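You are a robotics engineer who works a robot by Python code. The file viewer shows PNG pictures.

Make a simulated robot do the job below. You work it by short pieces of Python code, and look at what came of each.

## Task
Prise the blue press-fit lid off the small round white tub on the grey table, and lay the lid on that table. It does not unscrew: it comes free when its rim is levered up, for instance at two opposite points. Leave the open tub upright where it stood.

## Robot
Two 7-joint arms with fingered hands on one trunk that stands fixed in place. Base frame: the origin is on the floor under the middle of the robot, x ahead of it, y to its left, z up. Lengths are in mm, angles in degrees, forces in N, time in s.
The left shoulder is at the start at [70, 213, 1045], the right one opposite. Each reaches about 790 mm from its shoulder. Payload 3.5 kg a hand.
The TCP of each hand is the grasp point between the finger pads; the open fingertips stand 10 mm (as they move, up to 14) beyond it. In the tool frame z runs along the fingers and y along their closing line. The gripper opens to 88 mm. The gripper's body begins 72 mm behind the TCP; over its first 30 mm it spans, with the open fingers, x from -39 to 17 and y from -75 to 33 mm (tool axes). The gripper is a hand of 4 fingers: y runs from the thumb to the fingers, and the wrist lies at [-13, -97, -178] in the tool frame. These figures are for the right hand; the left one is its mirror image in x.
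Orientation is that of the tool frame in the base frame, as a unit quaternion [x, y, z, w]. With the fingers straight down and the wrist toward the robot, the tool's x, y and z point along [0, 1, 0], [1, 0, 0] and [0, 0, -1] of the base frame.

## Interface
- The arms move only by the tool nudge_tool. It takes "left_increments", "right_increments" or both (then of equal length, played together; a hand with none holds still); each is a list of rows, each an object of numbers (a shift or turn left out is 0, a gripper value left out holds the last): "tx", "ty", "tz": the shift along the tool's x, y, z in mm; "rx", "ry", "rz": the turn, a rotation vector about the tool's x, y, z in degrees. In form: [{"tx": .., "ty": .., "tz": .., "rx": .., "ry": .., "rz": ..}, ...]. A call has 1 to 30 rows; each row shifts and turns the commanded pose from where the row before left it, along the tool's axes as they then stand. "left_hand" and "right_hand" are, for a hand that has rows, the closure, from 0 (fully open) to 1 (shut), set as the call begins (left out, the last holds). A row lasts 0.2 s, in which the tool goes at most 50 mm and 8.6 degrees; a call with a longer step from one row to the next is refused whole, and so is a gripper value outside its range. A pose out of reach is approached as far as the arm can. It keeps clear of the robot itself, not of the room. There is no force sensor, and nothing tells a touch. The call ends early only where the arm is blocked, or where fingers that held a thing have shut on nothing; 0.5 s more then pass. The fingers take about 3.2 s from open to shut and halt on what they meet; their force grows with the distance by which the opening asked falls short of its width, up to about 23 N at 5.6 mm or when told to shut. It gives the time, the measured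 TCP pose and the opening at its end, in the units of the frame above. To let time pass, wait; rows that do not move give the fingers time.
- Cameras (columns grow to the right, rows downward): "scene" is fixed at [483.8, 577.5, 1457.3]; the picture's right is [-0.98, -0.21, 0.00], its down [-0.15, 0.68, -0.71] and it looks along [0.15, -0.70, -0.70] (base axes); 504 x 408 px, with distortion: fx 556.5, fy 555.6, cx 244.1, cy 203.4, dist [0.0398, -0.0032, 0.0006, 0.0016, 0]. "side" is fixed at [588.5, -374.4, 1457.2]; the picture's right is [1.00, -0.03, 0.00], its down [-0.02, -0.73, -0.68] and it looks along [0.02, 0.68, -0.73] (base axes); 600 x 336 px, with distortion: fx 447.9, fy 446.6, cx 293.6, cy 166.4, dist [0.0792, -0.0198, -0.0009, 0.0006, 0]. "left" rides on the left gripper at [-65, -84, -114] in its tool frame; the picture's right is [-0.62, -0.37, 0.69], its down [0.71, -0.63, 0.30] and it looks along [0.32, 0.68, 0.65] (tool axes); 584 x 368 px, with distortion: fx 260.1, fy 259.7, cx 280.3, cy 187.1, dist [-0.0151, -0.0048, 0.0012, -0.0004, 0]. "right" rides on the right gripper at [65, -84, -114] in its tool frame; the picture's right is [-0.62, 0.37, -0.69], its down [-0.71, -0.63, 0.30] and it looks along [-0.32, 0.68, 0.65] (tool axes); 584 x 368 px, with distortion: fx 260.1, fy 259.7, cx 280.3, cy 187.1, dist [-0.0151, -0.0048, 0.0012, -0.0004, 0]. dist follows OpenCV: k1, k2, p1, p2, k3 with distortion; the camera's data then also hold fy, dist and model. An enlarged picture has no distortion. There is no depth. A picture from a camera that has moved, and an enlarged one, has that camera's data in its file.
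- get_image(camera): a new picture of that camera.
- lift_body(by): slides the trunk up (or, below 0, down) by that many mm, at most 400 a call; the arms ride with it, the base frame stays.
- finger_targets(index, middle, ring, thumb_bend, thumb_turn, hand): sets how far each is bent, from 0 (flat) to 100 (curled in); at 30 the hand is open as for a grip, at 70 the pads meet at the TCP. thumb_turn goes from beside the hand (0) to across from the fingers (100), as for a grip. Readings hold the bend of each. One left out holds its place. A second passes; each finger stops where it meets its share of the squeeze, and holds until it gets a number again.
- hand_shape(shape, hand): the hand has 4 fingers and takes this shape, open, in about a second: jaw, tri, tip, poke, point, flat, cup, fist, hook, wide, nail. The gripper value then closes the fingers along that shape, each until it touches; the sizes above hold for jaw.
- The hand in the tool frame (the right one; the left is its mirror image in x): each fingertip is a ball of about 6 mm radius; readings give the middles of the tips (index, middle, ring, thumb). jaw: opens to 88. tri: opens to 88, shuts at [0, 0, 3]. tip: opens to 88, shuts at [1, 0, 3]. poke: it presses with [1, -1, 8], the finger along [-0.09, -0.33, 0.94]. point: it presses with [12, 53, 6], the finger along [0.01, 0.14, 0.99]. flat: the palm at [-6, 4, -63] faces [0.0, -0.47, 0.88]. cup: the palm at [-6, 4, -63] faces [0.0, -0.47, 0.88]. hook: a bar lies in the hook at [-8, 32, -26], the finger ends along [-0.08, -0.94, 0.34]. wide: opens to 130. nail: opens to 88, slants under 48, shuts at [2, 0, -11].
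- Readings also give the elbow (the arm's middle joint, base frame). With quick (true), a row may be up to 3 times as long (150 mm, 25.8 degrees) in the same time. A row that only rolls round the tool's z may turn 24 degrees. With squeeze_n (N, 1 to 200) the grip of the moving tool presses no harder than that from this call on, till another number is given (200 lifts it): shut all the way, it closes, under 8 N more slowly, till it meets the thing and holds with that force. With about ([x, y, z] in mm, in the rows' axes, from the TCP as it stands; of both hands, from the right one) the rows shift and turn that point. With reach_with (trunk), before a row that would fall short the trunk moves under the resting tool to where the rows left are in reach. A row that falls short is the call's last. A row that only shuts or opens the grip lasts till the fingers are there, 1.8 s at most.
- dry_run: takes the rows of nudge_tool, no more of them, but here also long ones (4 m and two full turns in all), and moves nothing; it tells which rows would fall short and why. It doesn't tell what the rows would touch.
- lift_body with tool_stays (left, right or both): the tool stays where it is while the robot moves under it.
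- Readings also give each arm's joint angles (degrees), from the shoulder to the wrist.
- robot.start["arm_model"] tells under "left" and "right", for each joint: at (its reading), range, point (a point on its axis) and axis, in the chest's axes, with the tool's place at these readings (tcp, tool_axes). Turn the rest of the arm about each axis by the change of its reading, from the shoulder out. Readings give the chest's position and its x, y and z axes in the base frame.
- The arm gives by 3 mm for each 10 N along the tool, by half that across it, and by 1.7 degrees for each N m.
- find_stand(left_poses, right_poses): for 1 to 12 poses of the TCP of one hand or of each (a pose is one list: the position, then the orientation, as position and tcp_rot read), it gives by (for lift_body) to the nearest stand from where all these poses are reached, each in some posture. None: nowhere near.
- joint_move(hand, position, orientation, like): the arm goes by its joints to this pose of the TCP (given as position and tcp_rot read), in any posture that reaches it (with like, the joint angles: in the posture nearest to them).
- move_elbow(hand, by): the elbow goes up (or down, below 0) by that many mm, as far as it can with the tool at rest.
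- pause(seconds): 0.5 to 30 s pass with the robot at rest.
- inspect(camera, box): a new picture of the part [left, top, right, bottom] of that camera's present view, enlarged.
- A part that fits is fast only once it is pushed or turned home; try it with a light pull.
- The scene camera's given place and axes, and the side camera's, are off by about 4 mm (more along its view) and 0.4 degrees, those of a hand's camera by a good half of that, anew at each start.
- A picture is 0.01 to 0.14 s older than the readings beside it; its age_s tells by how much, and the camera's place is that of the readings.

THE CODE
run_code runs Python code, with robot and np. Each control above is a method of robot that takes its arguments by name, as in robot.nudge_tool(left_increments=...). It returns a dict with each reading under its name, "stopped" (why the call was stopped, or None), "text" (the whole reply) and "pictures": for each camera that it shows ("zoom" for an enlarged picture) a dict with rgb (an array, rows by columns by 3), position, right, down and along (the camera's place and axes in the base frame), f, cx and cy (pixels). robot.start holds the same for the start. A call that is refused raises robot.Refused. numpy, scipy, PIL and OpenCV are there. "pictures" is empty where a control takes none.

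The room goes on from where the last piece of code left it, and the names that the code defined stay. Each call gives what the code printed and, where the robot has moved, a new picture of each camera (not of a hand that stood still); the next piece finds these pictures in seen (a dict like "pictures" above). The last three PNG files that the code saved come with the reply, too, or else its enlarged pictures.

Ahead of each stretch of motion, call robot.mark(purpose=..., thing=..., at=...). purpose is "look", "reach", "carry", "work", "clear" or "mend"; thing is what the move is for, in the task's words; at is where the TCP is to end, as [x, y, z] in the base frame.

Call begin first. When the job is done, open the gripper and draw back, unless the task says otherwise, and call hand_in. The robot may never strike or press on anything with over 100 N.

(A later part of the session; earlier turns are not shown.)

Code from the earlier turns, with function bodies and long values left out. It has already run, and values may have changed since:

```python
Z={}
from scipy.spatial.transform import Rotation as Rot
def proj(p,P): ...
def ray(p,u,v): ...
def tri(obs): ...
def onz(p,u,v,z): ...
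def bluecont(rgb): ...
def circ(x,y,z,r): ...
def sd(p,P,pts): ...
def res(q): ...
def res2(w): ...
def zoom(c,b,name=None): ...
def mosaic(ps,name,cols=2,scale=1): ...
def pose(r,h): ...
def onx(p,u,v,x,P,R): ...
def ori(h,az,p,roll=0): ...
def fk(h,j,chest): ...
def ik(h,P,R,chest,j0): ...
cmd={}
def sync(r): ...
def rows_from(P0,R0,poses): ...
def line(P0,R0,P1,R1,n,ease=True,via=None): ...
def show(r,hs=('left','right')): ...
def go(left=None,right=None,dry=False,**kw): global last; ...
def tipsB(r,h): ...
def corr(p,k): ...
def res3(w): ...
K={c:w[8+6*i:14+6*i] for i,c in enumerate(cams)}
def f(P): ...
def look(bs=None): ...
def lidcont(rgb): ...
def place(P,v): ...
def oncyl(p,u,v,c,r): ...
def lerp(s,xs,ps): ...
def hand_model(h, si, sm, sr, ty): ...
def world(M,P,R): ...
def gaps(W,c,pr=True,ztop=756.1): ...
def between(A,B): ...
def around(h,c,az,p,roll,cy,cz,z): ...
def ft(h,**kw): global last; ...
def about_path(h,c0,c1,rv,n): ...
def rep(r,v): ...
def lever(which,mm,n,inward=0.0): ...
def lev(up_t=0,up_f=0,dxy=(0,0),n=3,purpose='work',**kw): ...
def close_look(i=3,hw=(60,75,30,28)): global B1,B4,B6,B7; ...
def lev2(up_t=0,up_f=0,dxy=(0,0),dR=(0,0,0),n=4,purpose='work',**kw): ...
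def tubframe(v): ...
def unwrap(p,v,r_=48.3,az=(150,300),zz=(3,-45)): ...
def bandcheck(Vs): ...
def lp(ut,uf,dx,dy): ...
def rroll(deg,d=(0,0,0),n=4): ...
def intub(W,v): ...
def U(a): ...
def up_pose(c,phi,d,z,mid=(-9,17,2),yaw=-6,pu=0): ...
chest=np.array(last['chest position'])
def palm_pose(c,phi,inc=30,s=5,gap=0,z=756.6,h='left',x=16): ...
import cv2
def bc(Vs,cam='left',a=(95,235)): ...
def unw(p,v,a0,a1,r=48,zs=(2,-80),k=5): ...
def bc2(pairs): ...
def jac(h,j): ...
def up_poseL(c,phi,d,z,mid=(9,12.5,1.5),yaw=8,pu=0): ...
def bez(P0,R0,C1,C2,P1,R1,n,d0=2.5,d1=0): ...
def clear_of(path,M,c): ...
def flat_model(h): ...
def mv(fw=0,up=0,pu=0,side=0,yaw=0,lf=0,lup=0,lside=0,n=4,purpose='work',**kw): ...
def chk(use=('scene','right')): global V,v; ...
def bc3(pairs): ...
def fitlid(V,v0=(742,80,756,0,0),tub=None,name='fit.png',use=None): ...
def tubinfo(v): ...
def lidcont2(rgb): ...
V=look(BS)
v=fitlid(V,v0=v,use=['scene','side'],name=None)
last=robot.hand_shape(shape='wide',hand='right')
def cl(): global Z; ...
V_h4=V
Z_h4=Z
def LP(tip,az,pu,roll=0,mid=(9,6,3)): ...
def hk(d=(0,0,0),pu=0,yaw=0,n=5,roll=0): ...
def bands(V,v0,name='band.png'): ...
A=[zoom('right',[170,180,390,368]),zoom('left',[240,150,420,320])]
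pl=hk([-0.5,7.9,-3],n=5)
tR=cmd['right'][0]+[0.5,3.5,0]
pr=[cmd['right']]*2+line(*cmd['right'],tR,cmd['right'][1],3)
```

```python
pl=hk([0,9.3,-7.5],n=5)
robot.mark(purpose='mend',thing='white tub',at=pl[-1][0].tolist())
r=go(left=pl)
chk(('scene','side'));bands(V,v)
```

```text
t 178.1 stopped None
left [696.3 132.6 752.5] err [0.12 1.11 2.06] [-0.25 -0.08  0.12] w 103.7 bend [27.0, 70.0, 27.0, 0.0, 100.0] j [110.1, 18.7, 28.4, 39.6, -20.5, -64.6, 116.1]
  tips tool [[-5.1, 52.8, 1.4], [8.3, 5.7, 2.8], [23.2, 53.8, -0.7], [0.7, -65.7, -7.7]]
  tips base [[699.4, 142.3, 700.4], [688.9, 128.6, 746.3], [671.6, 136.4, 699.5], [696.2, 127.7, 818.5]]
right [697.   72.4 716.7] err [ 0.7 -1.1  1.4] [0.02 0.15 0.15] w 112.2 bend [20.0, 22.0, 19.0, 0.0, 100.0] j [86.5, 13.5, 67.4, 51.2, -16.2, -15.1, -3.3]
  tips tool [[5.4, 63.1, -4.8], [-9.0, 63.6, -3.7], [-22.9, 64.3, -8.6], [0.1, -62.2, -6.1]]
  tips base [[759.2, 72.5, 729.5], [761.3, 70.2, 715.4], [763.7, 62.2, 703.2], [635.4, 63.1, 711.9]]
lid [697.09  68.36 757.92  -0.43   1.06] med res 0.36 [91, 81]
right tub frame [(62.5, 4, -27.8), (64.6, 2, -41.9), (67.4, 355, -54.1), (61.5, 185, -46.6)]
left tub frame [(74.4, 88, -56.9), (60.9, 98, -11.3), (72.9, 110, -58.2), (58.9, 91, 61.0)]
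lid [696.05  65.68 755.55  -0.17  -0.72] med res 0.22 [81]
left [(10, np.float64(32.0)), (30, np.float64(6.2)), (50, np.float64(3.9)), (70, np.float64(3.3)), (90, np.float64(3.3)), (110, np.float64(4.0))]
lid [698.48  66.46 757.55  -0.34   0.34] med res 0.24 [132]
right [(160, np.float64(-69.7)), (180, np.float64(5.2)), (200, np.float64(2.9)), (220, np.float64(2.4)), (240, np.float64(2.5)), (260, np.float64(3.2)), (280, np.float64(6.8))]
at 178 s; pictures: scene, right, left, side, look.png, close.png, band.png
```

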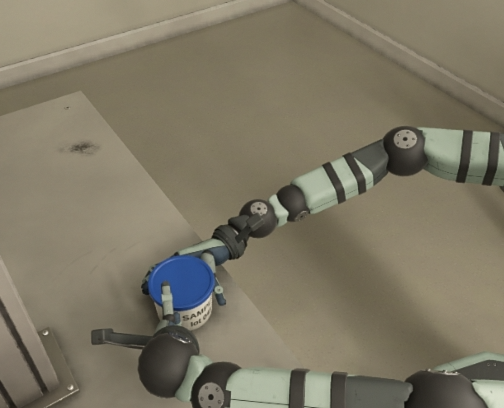

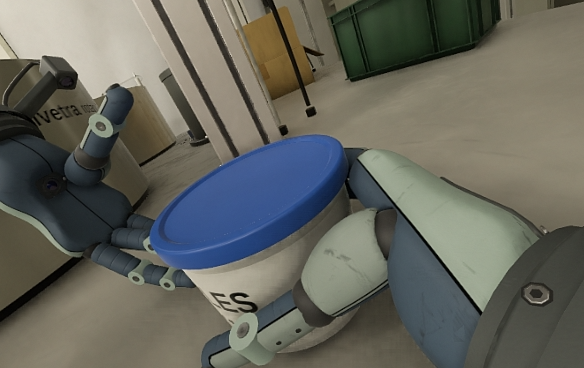

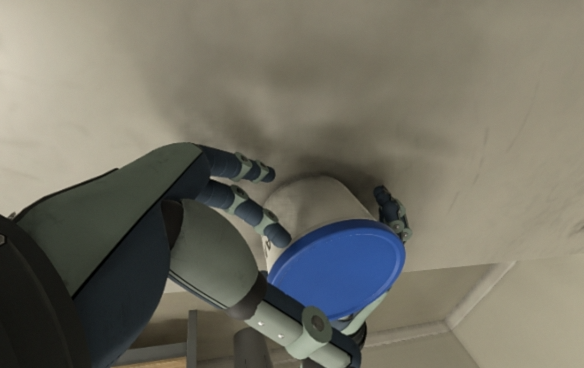

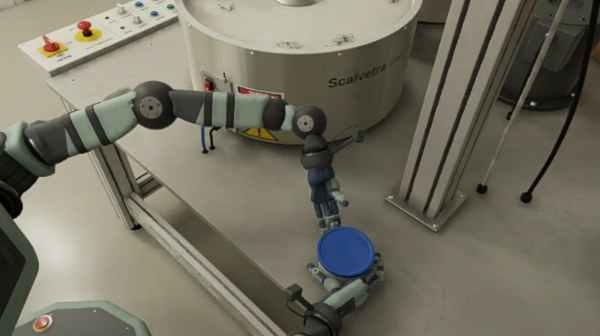

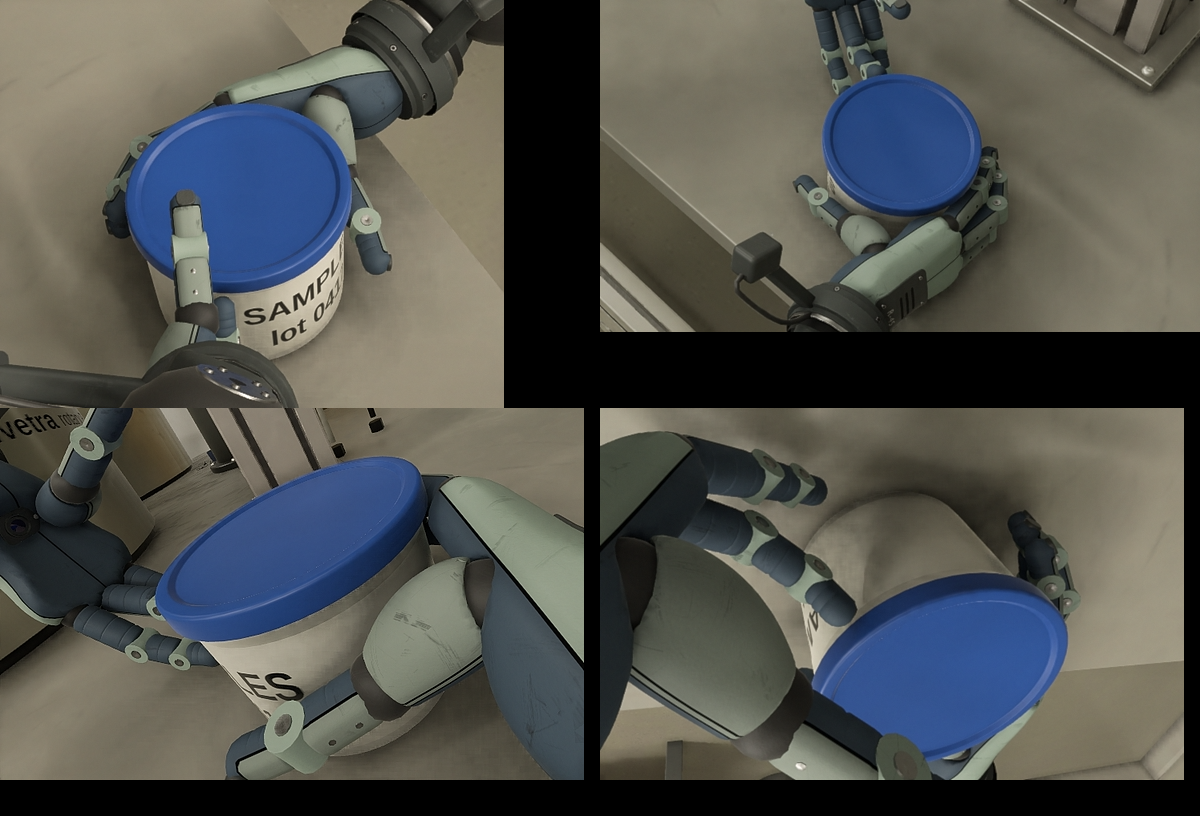

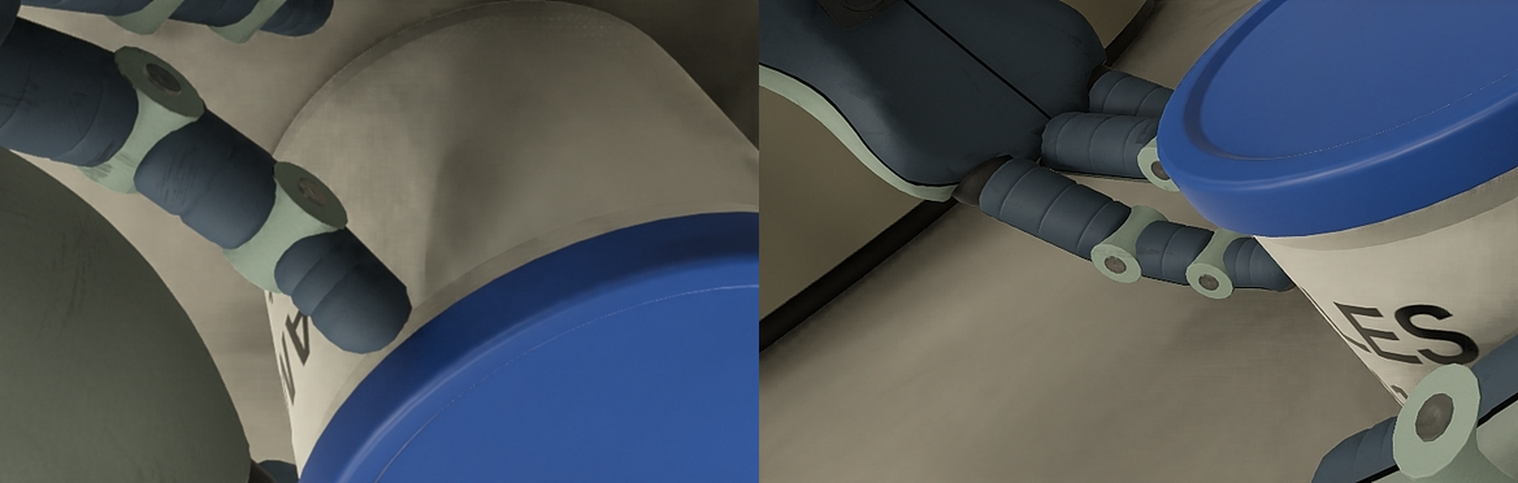

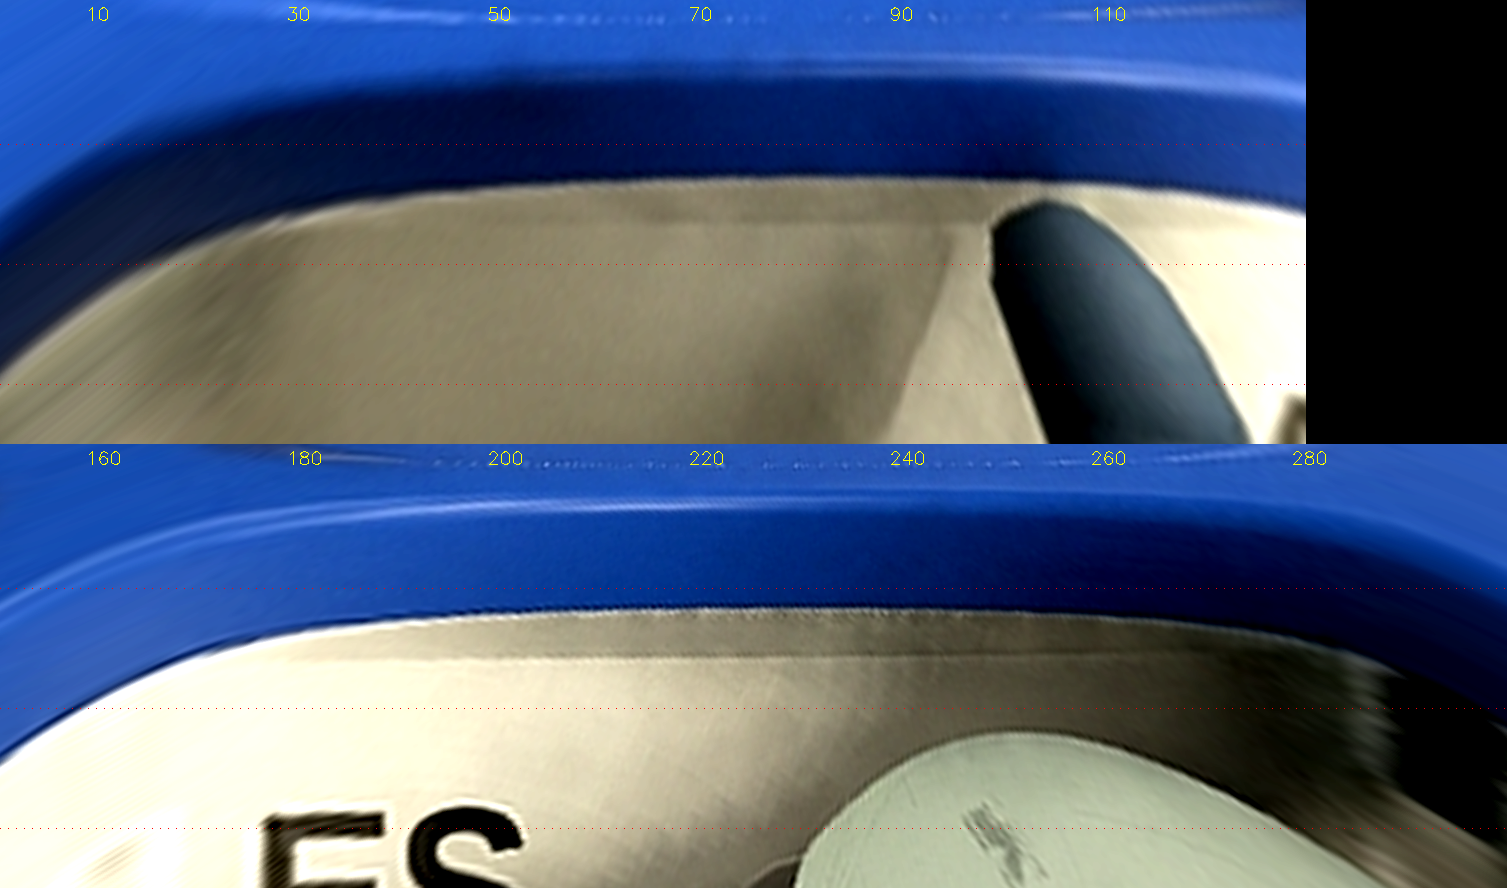

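```python
c=v[:2].copy();AZ=107
P1,R1=LP(np.r_[c,740.5]+57.5*U(AZ),AZ-180,-5,mid=(2,18,6))
bias=np.array([0.1,1.1,2.0]);P1=P1-bias
print(P1,cmd['left'][0],ik('left',P1-18*U(AZ)+[0,0,30],R1,chest,np.array(last['left_joint angles'])))
pl=line(*cmd['left'],P1,R1,9)
pr=line(*cmd['right'],cmd['right'][0]+[0,1.5,6],cmd['right'][1],9)
robot.mark(purpose='reach',thing='rim of the blue lid',at=P1.tolist())
r=go(left=pl,right=pr,left_hand=0.8)
chk(('scene','side'))
```

```text
[680.8  127.05 756.95] [696.18 131.49 750.44] (array([113.65,  20.68,  31.26,  46.97, -21.63, -60.12, 118.91]), np.float64(0.0008006459157291577))
t 180.5 stopped None
left [681.1 127.5 759.9] err [0.3  0.45 2.95] [0.3  0.2  0.02] w 26.3 bend [58.0, 59.0, 58.0, 58.0, 100.0] j [114.0, 23.4, 28.3, 51.3, -23.0, -57.5, 116.4]
  tips tool [[-4.7, 18.3, 3.6], [9.3, 17.9, 2.5], [22.6, 18.9, -0.1], [-0.6, -19.6, 1.5]]
  tips base [[686.1, 127.1, 741.3], [672.4, 124.0, 741.9], [658.9, 122.7, 741.1], [682.7, 124.5, 779.3]]
right [695.5  72.9 721.4] err [-0.8 -2.1  0.1] [0.02 0.15 0.15] w 112.2 bend [20.0, 22.0, 19.0, 0.0, 100.0] j [87.3, 13.8, 67.4, 52.1, -15.8, -14.6, -3.0]
  tips tool [[5.4, 63.1, -4.8], [-9.0, 63.6, -3.7], [-22.9, 64.3, -8.6], [0.1, -62.2, -6.1]]
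  tips base [[757.7, 73.0, 734.2], [759.8, 70.7, 720.1], [762.2, 62.7, 707.9], [633.9, 63.6, 716.6]]
lid [696.41  70.02 759.49  -2.69  -0.41] med res 0.43 [93, 77]
right tub frame [(61.0, 4, -26.1), (62.8, 2, -40.3), (65.1, 356, -52.9), (63.4, 184, -42.1)]
left tub frame [(58.8, 100, -15.3), (59.9, 114, -14.7), (65.4, 125, -15.3), (55.2, 104, 22.5)]
at 180 s; pictures: scene, right, left, side, look.png, close.png
```

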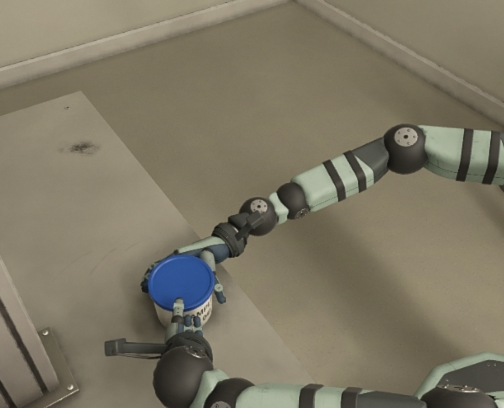

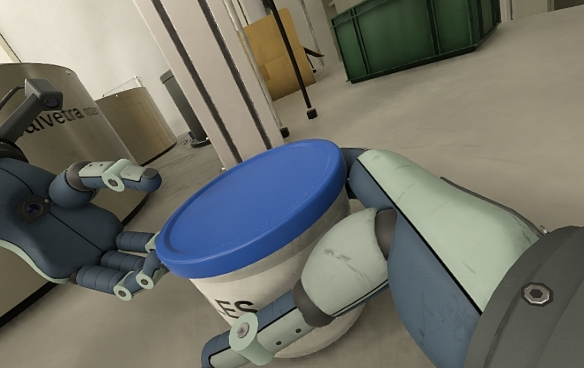

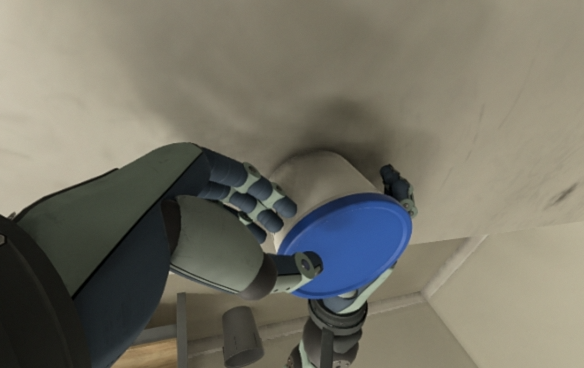

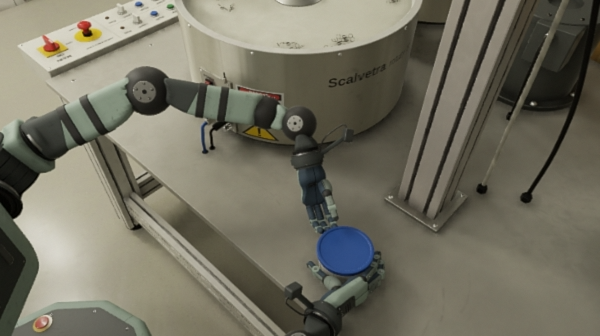

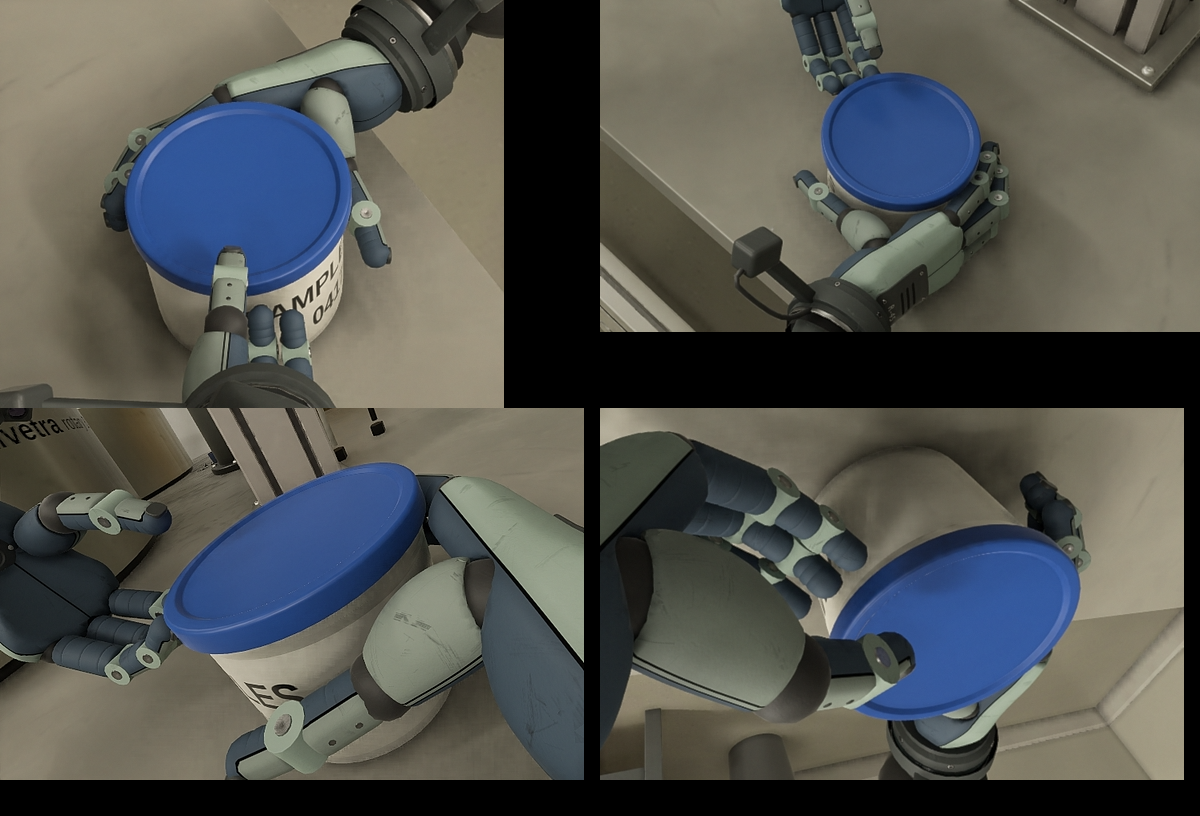

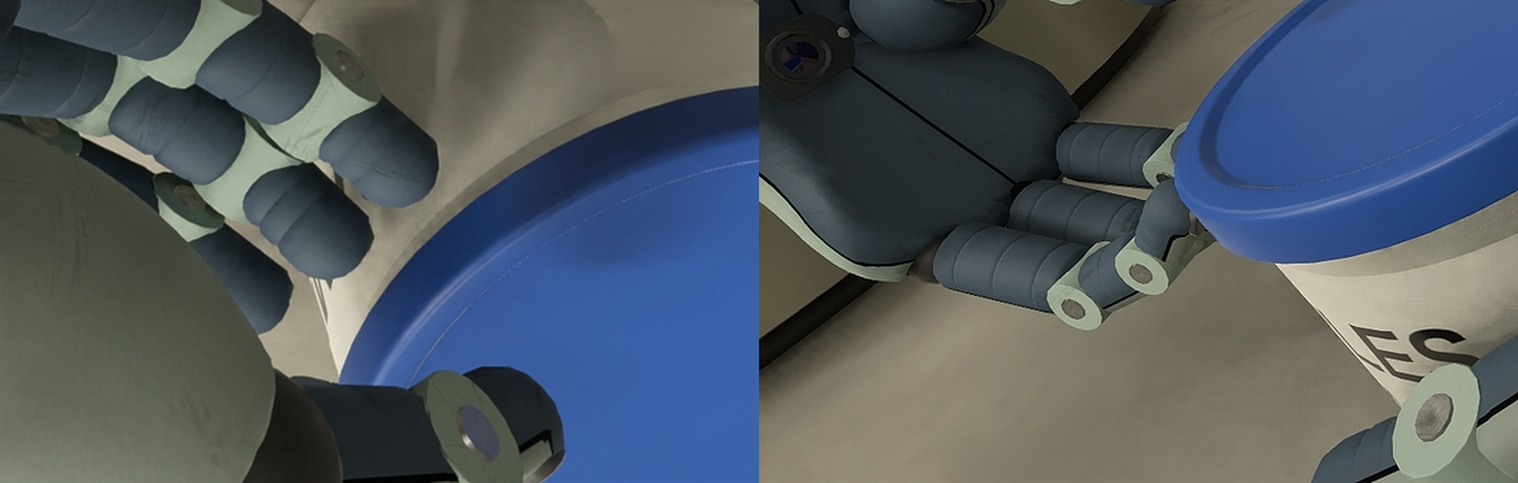

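```python
def ray(p,u):
    d=p['along']+(u[0]-p['cx'])/p['f']*p['right']+(u[1]-p['cy'])/p.get('fy',p['f'])*p['down'];return p['position'],d/np.linalg.norm(d)
PL,RL=pose(last,'left')
def ontool(p,u,x):
    o,d=ray(p,u);o=RL.T@(o-PL);d=RL.T@d;return o+d*(x-o[0])/d[0]
pr_=corr(Z[1],K['right']);pl_=corr(Z[0],K['left'])
for n_,u in(('ring PIP',(1073-759,309)),('ring DIP',(1140-759,272))): print(n_,ontool(pr_,np.array(u)/1.3,29))
for n_,u in(('index DIP',(347,66)),): print(n_,ontool(pl_,np.array(u)/1.3,-11))
print('thumb IP',ontool(pl_,np.array((478,432))/1.3,-7))
plv=corr(V['left'],K['left'])
print('index PIP',ontool(plv,(786-600,484-408),-11),'DIP',ontool(plv,(830-600,518-408),-11))
bands(V,v)
```

```text
ring PIP [ 29.    39.75 -37.71]
ring DIP [ 29.    29.91 -11.6 ]
index DIP [-11.    24.87  -9.17]
thumb IP [ -7.   -29.1  -15.83]
index PIP [-11.    33.59 -26.13] DIP [-11.    23.43 -11.07]
lid [695.55  68.95 759.4   -2.01  -1.65] med res 0.49 [100]
left [(10, np.float64(-119.9)), (30, np.float64(7.7)), (50, np.float64(4.2)), (70, np.float64(3.4)), (90, np.float64(3.3)), (110, np.float64(3.8))]
lid [697.57  68.9  759.71  -2.63  -0.69] med res 0.31 [130]
right [(160, np.float64(-37.9)), (180, np.float64(5.6)), (200, np.float64(3.0)), (220, np.float64(2.5)), (240, np.float64(2.5)), (260, np.float64(3.1)), (280, np.float64(6.2))]
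at 180 s; pictures: band.png
```

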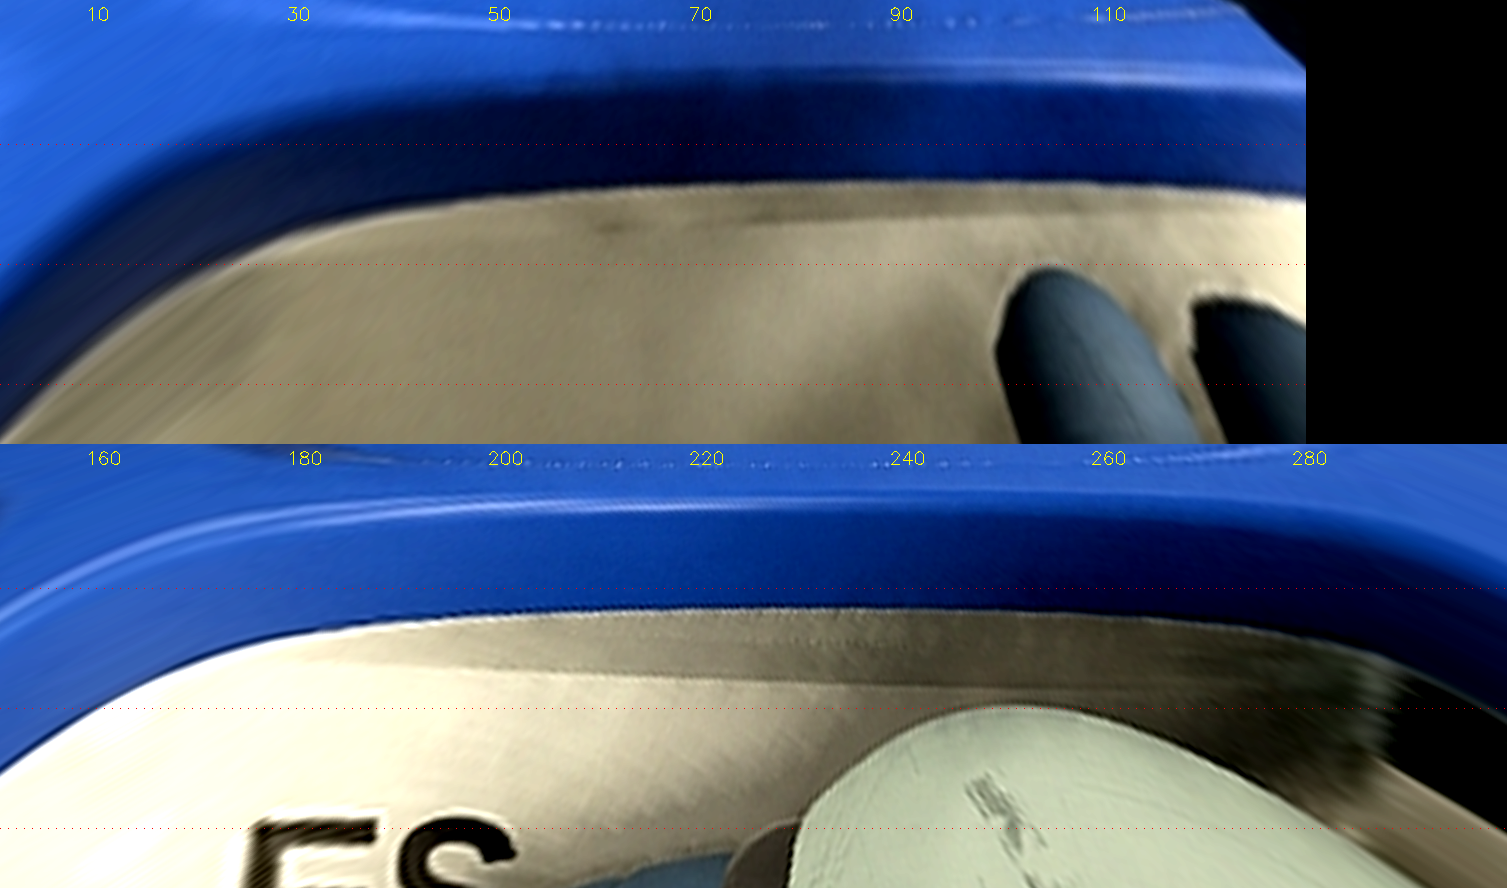

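```python
c=np.array([696.6,69.5])
def rz():
    L=tipsB(last,'left');print('left tips r,az,z',[(round(float(np.hypot(*(l[:2]-c))),1),round(float(np.degrees(np.arctan2(l[1]-c[1],l[0]-c[0])))),round(float(l[2]),1)) for l in L])
pl=hk(-4.8*U(AZ)+3*U(AZ-90)+[0,0,0.5],n=3)
robot.mark(purpose='reach',thing='rim of the blue lid',at=pl[-1][0].tolist())
r=go(left=pl)
chk(('scene','side'));rz()
```

```text
t 181.3 stopped None
left [686.2 124.9 759.2] err [1.12 1.57 1.75] [ 0.45  0.31 -0.06] w 26.7 bend [58.0, 59.0, 58.0, 58.0, 100.0] j [112.6, 22.5, 29.5, 48.7, -22.6, -58.6, 116.6]
  tips tool [[-4.7, 18.3, 3.6], [9.3, 17.9, 2.5], [22.6, 18.9, -0.1], [-0.6, -19.6, 1.5]]
  tips base [[691.2, 124.5, 740.6], [677.5, 121.4, 741.2], [664.0, 120.1, 740.5], [687.8, 121.9, 778.6]]
right [695.4  72.9 721.5] err [-0.9 -2.1  0.2] [0.02 0.15 0.15] w 112.2 bend [20.0, 22.0, 19.0, 0.0, 100.0] j [87.4, 13.8, 67.4, 52.1, -15.8, -14.6, -3.0]
  tips tool [[5.4, 63.1, -4.8], [-9.0, 63.6, -3.7], [-22.9, 64.3, -8.6], [0.1, -62.2, -6.1]]
  tips base [[757.6, 73.0, 734.3], [759.7, 70.7, 720.2], [762.1, 62.7, 708.0], [633.8, 63.6, 716.7]]
lid [696.77  69.98 759.46  -3.1   -0.16] med res 0.43 [96, 81]
right tub frame [(60.7, 4, -25.7), (62.5, 3, -39.9), (64.9, 356, -52.5), (63.6, 184, -42.3)]
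left tub frame [(55.8, 96, -15.8), (55.9, 110, -15.3), (60.8, 123, -15.9), (51.5, 100, 22.0)]
left tips r,az,z [(55.3, 96, 740.6), (55.3, 110, 741.2), (60.2, 123, 740.5), (53.1, 100, 778.6)]
at 181 s; pictures: scene, left, side, look.png, close.png
```

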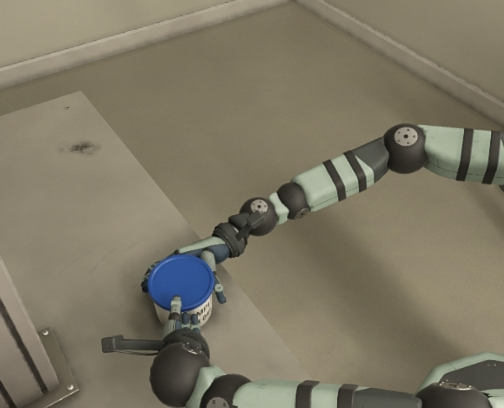

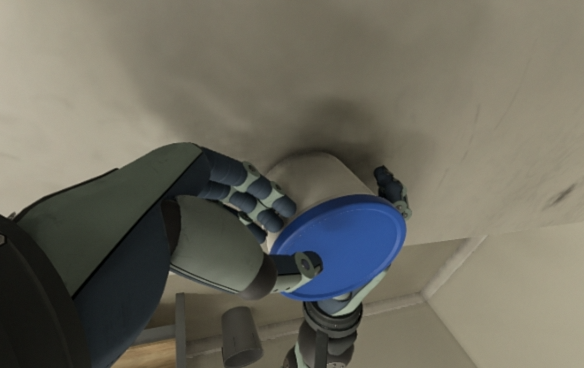

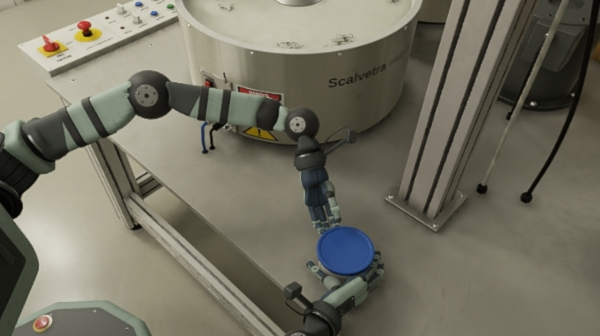

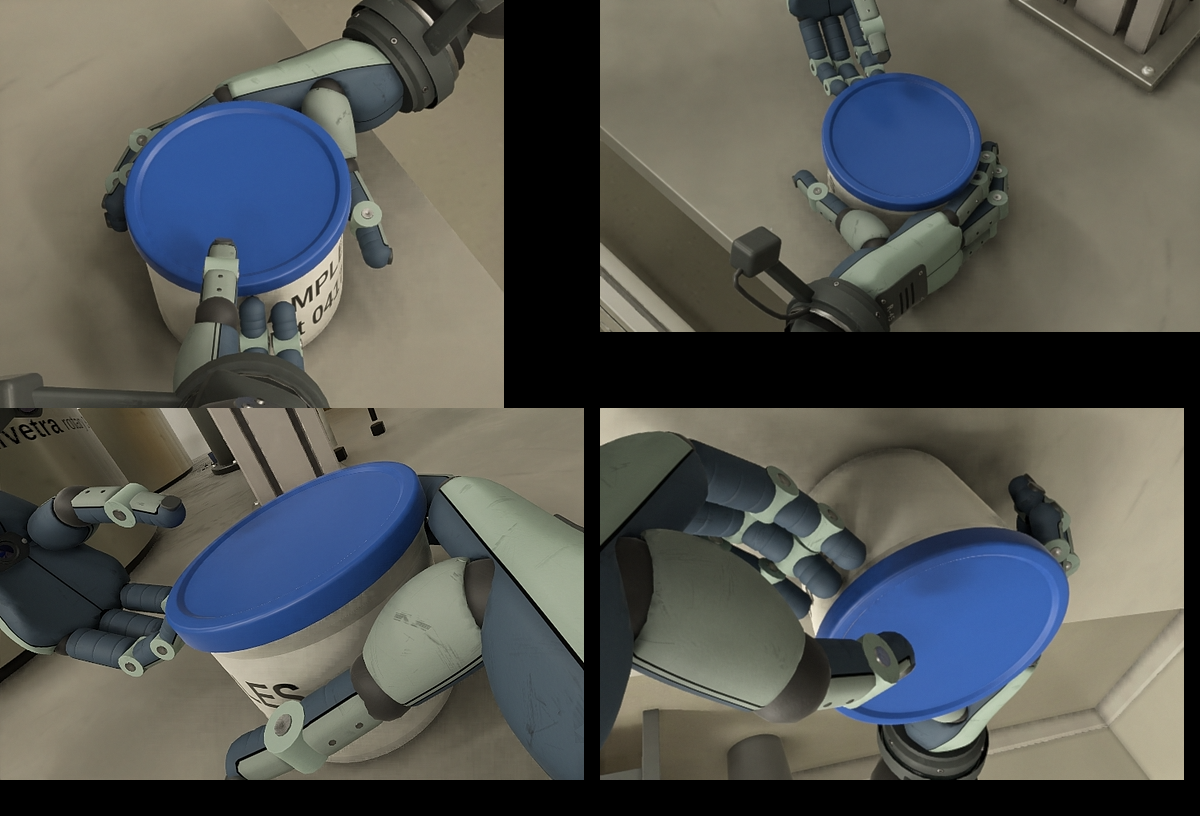

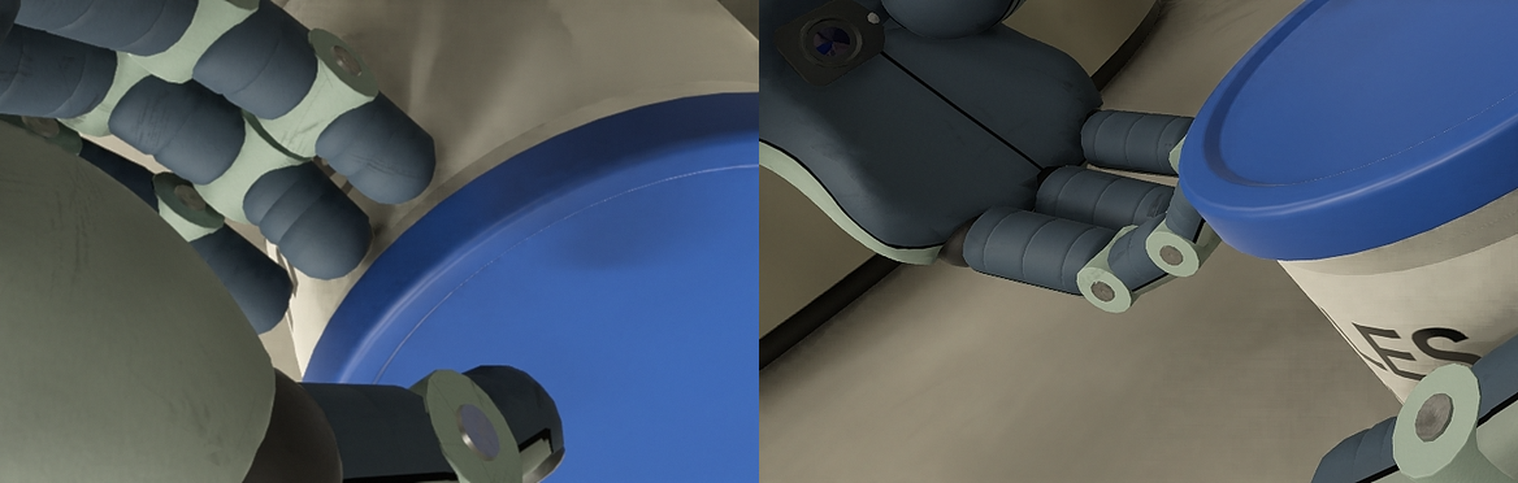

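```python
P0,R0=cmd['left']
steps=[(0.3,3),(0.3,7),(0.2,11),(-0.4,15),(-2.2,18.5),(-5,21.5)]
pl=[(P0+dr*U(103)+[0,0,dz],R0) for dr,dz in steps]
robot.mark(purpose='work',thing='rim of the blue lid',at=pl[-1][0].tolist())
r=go(left=pl)
chk(('scene','side'));rz()
```

```text
t 182.9 stopped None
left [687.8 119.1 779.9] err [1.6  0.64 0.95] [0.38 0.2  0.19] w 26.8 bend [58.0, 59.0, 58.0, 58.0, 100.0] j [114.1, 21.8, 30.8, 47.4, -21.3, -60.6, 117.7]
  tips tool [[-4.7, 18.3, 3.6], [9.2, 18.7, 2.6], [22.6, 18.9, -0.1], [-0.6, -19.6, 1.5]]
  tips base [[692.8, 118.7, 761.3], [679.2, 115.6, 761.1], [665.6, 114.2, 761.1], [689.4, 116.1, 799.3]]
right [695.2  72.9 721.6] err [-1.1 -2.1  0.3] [0.02 0.15 0.15] w 112.2 bend [20.0, 22.0, 19.0, 0.0, 100.0] j [87.3, 13.8, 67.4, 52.1, -15.8, -14.6, -3.0]
  tips tool [[4.8, 62.8, -6.0], [-9.0, 63.6, -3.7], [-22.9, 64.3, -8.6], [0.1, -62.2, -6.1]]
  tips base [[757.2, 71.6, 734.1], [759.5, 70.7, 720.3], [761.9, 62.7, 708.1], [633.6, 63.6, 716.8]]
lid [695.11  66.79 767.84  12.5   -4.27] med res 0.43 [68, 81]
right tub frame [(59.1, 357, -39.0), (60.6, 353, -52.4), (64.1, 344, -62.7), (66.9, 192, -43.9)]
left tub frame [(49.4, 94, -17.4), (49.3, 110, -15.8), (54.4, 124, -14.4), (55.1, 94, 20.4)]
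left tips r,az,z [(49.4, 94, 761.3), (49.3, 111, 761.1), (54.4, 125, 761.1), (47.1, 99, 799.3)]
at 183 s; pictures: scene, left, side, look.png, close.png
```

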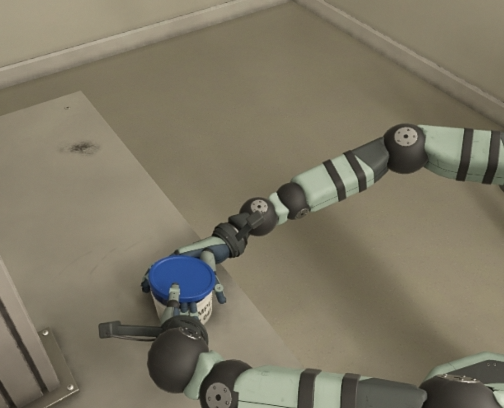

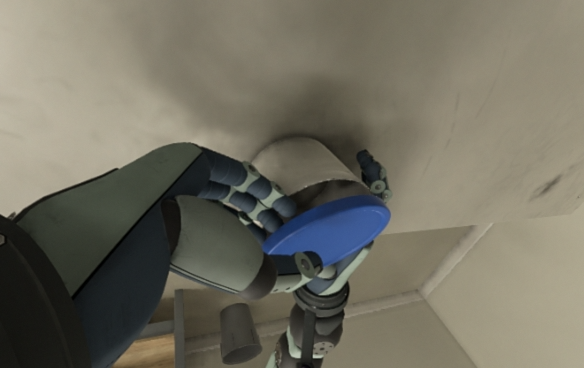

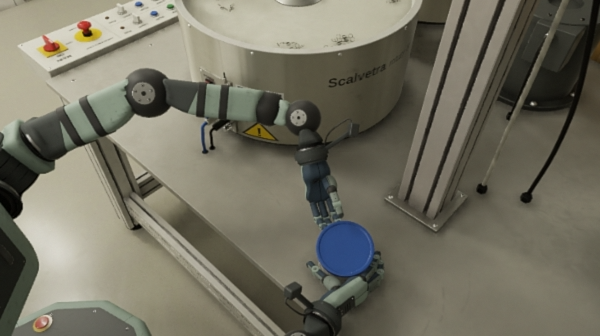

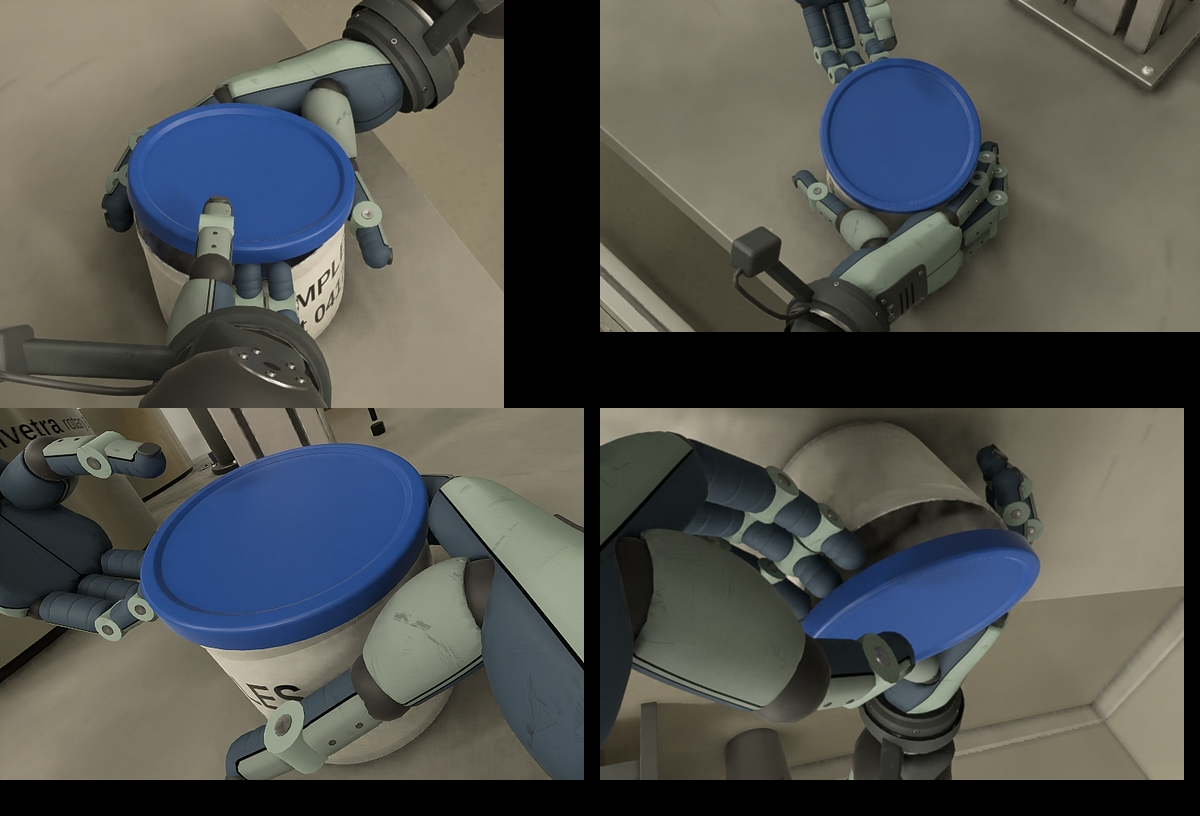

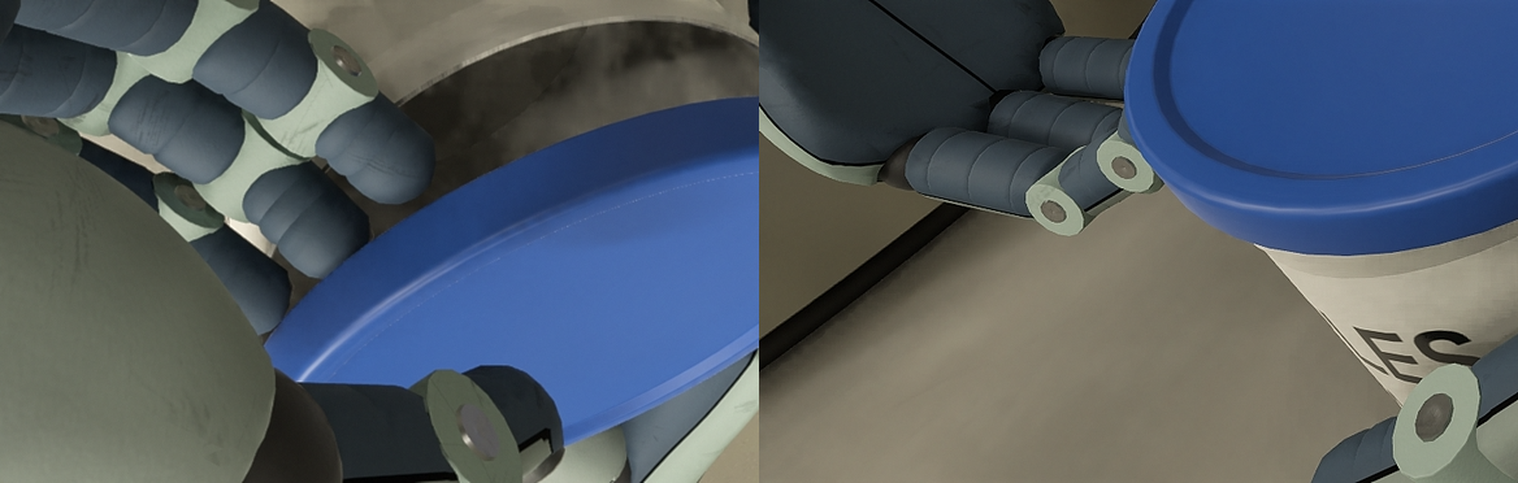

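```python
pl=hk(-13*U(103)+[0,0,7.5],pu=-5,n=5)
robot.mark(purpose='reach',thing='blue lid',at=pl[-1][0].tolist())
r=go(left=pl)
chk(('scene','side','right'));rz()
```

```text
t 184.2 stopped None
left [690.  105.3 787.9] err [0.39 1.08 1.44] [-0.15 -0.04 -0.03] w 25.9 bend [58.0, 58.0, 58.0, 58.0, 100.0] j [115.1, 17.5, 29.7, 44.0, -18.3, -63.6, 118.9]
  tips tool [[-4.7, 18.3, 3.6], [8.4, 19.7, 3.3], [22.6, 18.9, -0.1], [-0.6, -19.6, 1.5]]
  tips base [[694.6, 106.3, 769.3], [681.9, 103.0, 767.9], [667.4, 101.9, 769.3], [692.0, 100.9, 807.0]]
right [695.2  72.9 721.5] err [-1.1 -2.1  0.2] [0.02 0.15 0.15] w 114.8 bend [21.0, 22.0, 19.0, 0.0, 100.0] j [87.3, 13.8, 67.4, 52.1, -15.8, -14.6, -3.0]
  tips tool [[6.0, 62.7, -7.0], [-9.0, 63.6, -3.7], [-22.9, 64.3, -8.6], [0.1, -62.2, -6.1]]
  tips base [[757.0, 70.9, 735.4], [759.5, 70.7, 720.2], [761.9, 62.7, 708.0], [633.6, 63.6, 716.7]]
lid [693.39  60.46 773.13  19.07  -4.66] med res 0.82 [86, 74, 131]
right tub frame [(60.0, 357, -44.6), (61.6, 352, -59.0), (65.6, 342, -68.0), (66.2, 193, -48.8)]
left tub frame [(42.0, 90, -18.7), (40.6, 108, -17.7), (46.7, 125, -14.8), (49.2, 89, 18.8)]
left tips r,az,z [(36.8, 93, 769.3), (36.5, 114, 767.9), (43.6, 132, 769.3), (31.7, 98, 807.0)]
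at 184 s; pictures: scene, left, side, look.png, close.png
```

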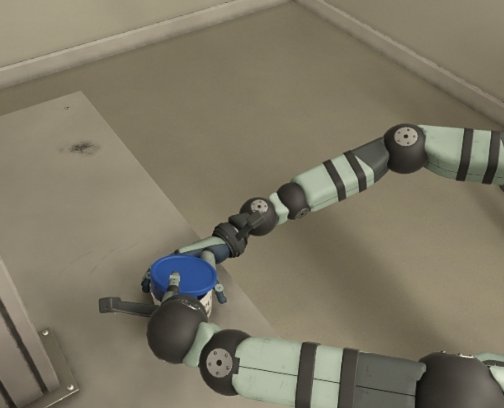

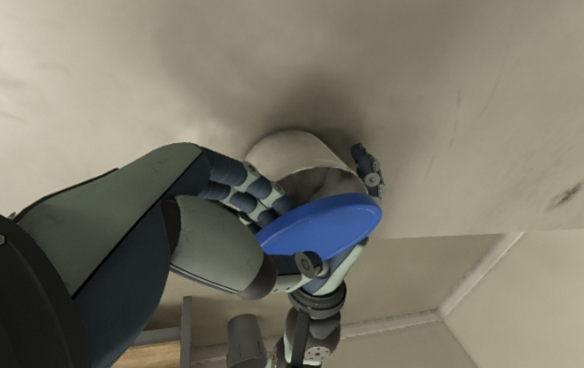

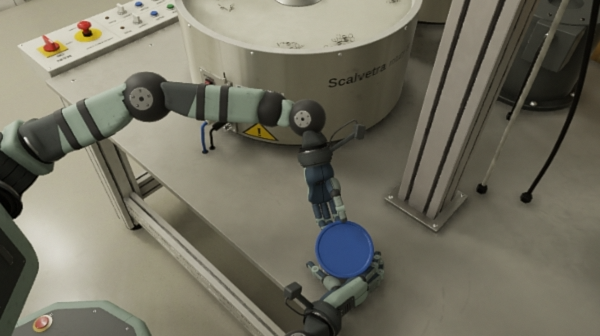

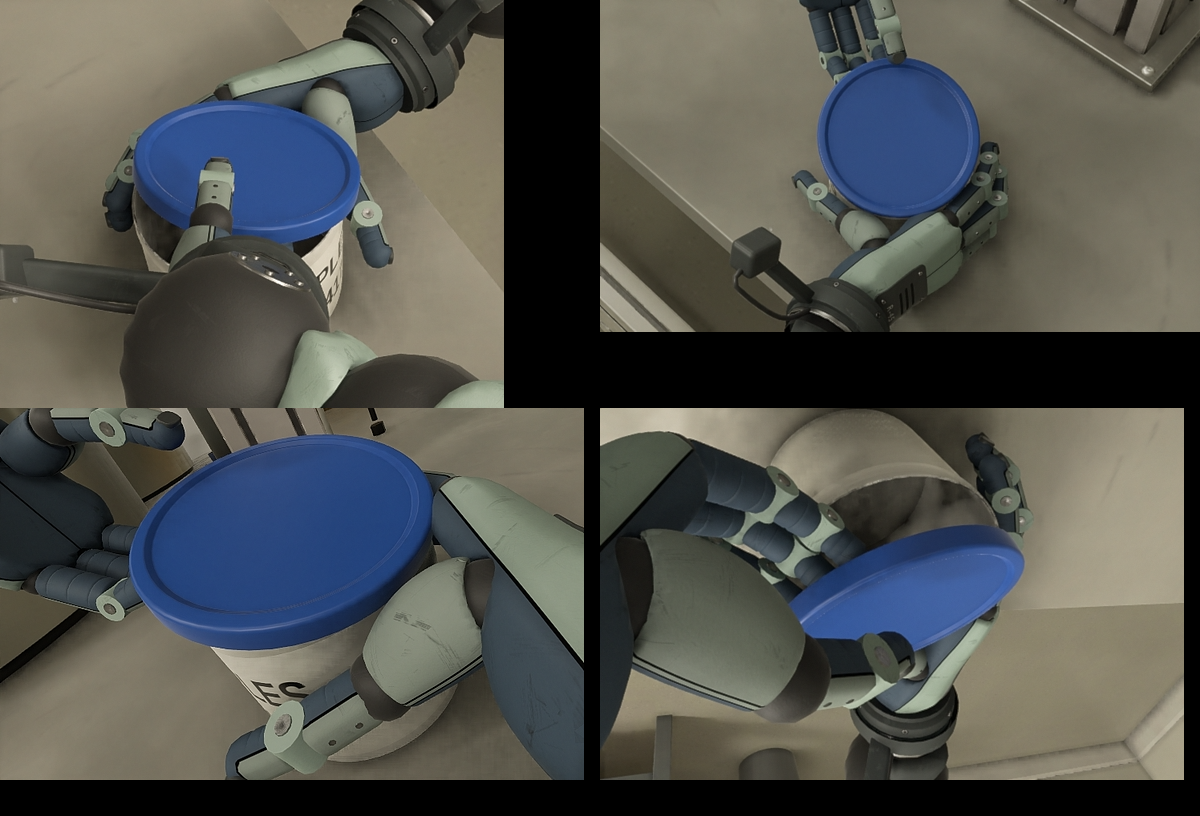

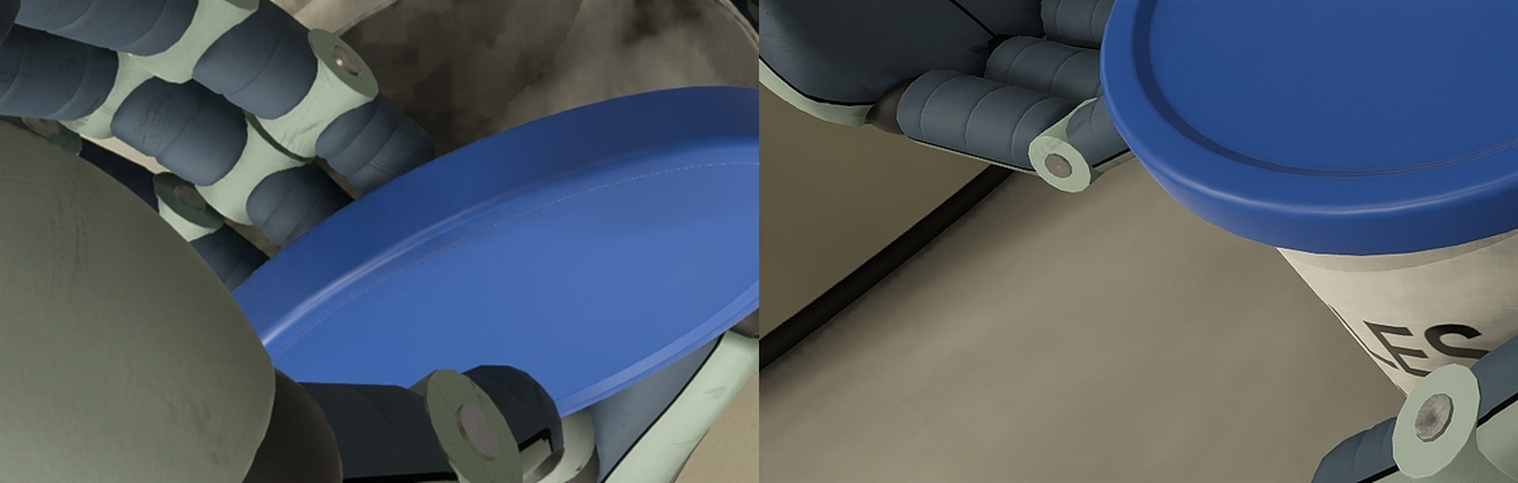

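```python
pl=hk(-4.5*U(103)+[0,0,-1.5],pu=-5,n=2)
P,R=pl[-1];pl+=[(P+[0,0,-1.5],R),(P+[0,0,-2.5],R)]+[(P+[0,0,-2.5],R)]*3
robot.mark(purpose='reach',thing='blue lid',at=pl[-1][0].tolist())
r=go(left=pl,left_hand=1,squeeze_n=10)
chk(('scene','side','right'));rz()
```

```text
t 186.8 stopped None
left [691.3 100.  784.3] err [0.17 1.83 1.93] [ 0.14 -0.09  0.05] w 0.0 bend [70.0, 71.0, 71.0, 69.0, 100.0] j [115.6, 13.9, 27.1, 41.3, -15.6, -66.0, 119.1]
  tips tool [[-3.8, 6.0, 2.6], [9.1, 3.1, 2.6], [24.4, 0.1, 0.5], [-1.1, -7.0, 1.5]]
  tips base [[695.2, 100.2, 777.8], [683.1, 95.7, 780.6], [668.1, 92.4, 784.0], [693.3, 97.2, 790.7]]
right [695.2  72.9 721.6] err [-1.1 -2.1  0.3] [0.02 0.15 0.15] w 112.7 bend [20.0, 22.0, 19.0, 0.0, 100.0] j [87.4, 13.8, 67.4, 52.1, -15.8, -14.6, -3.0]
  tips tool [[5.3, 62.7, -6.1], [-9.0, 63.6, -3.7], [-22.9, 64.3, -8.6], [0.1, -62.2, -6.1]]
  tips base [[757.1, 71.7, 734.6], [759.5, 70.7, 720.3], [761.9, 62.7, 708.1], [633.6, 63.6, 716.8]]
lid [695.4   60.46 780.18  10.48  17.5 ] med res 0.57 [95, 80, 104]
right tub frame [(72.7, 4, -26.9), (79.0, 1, -39.5), (85.1, 354, -48.8), (41.8, 194, -78.1)]
left tub frame [(38.7, 88, -9.4), (36.1, 108, -9.5), (41.0, 130, -10.1), (38.2, 96, 2.7)]
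left tips r,az,z [(30.7, 93, 777.8), (29.5, 117, 780.6), (36.6, 141, 784.0), (27.9, 97, 790.7)]
at 187 s; pictures: scene, left, side, look.png, close.png
```

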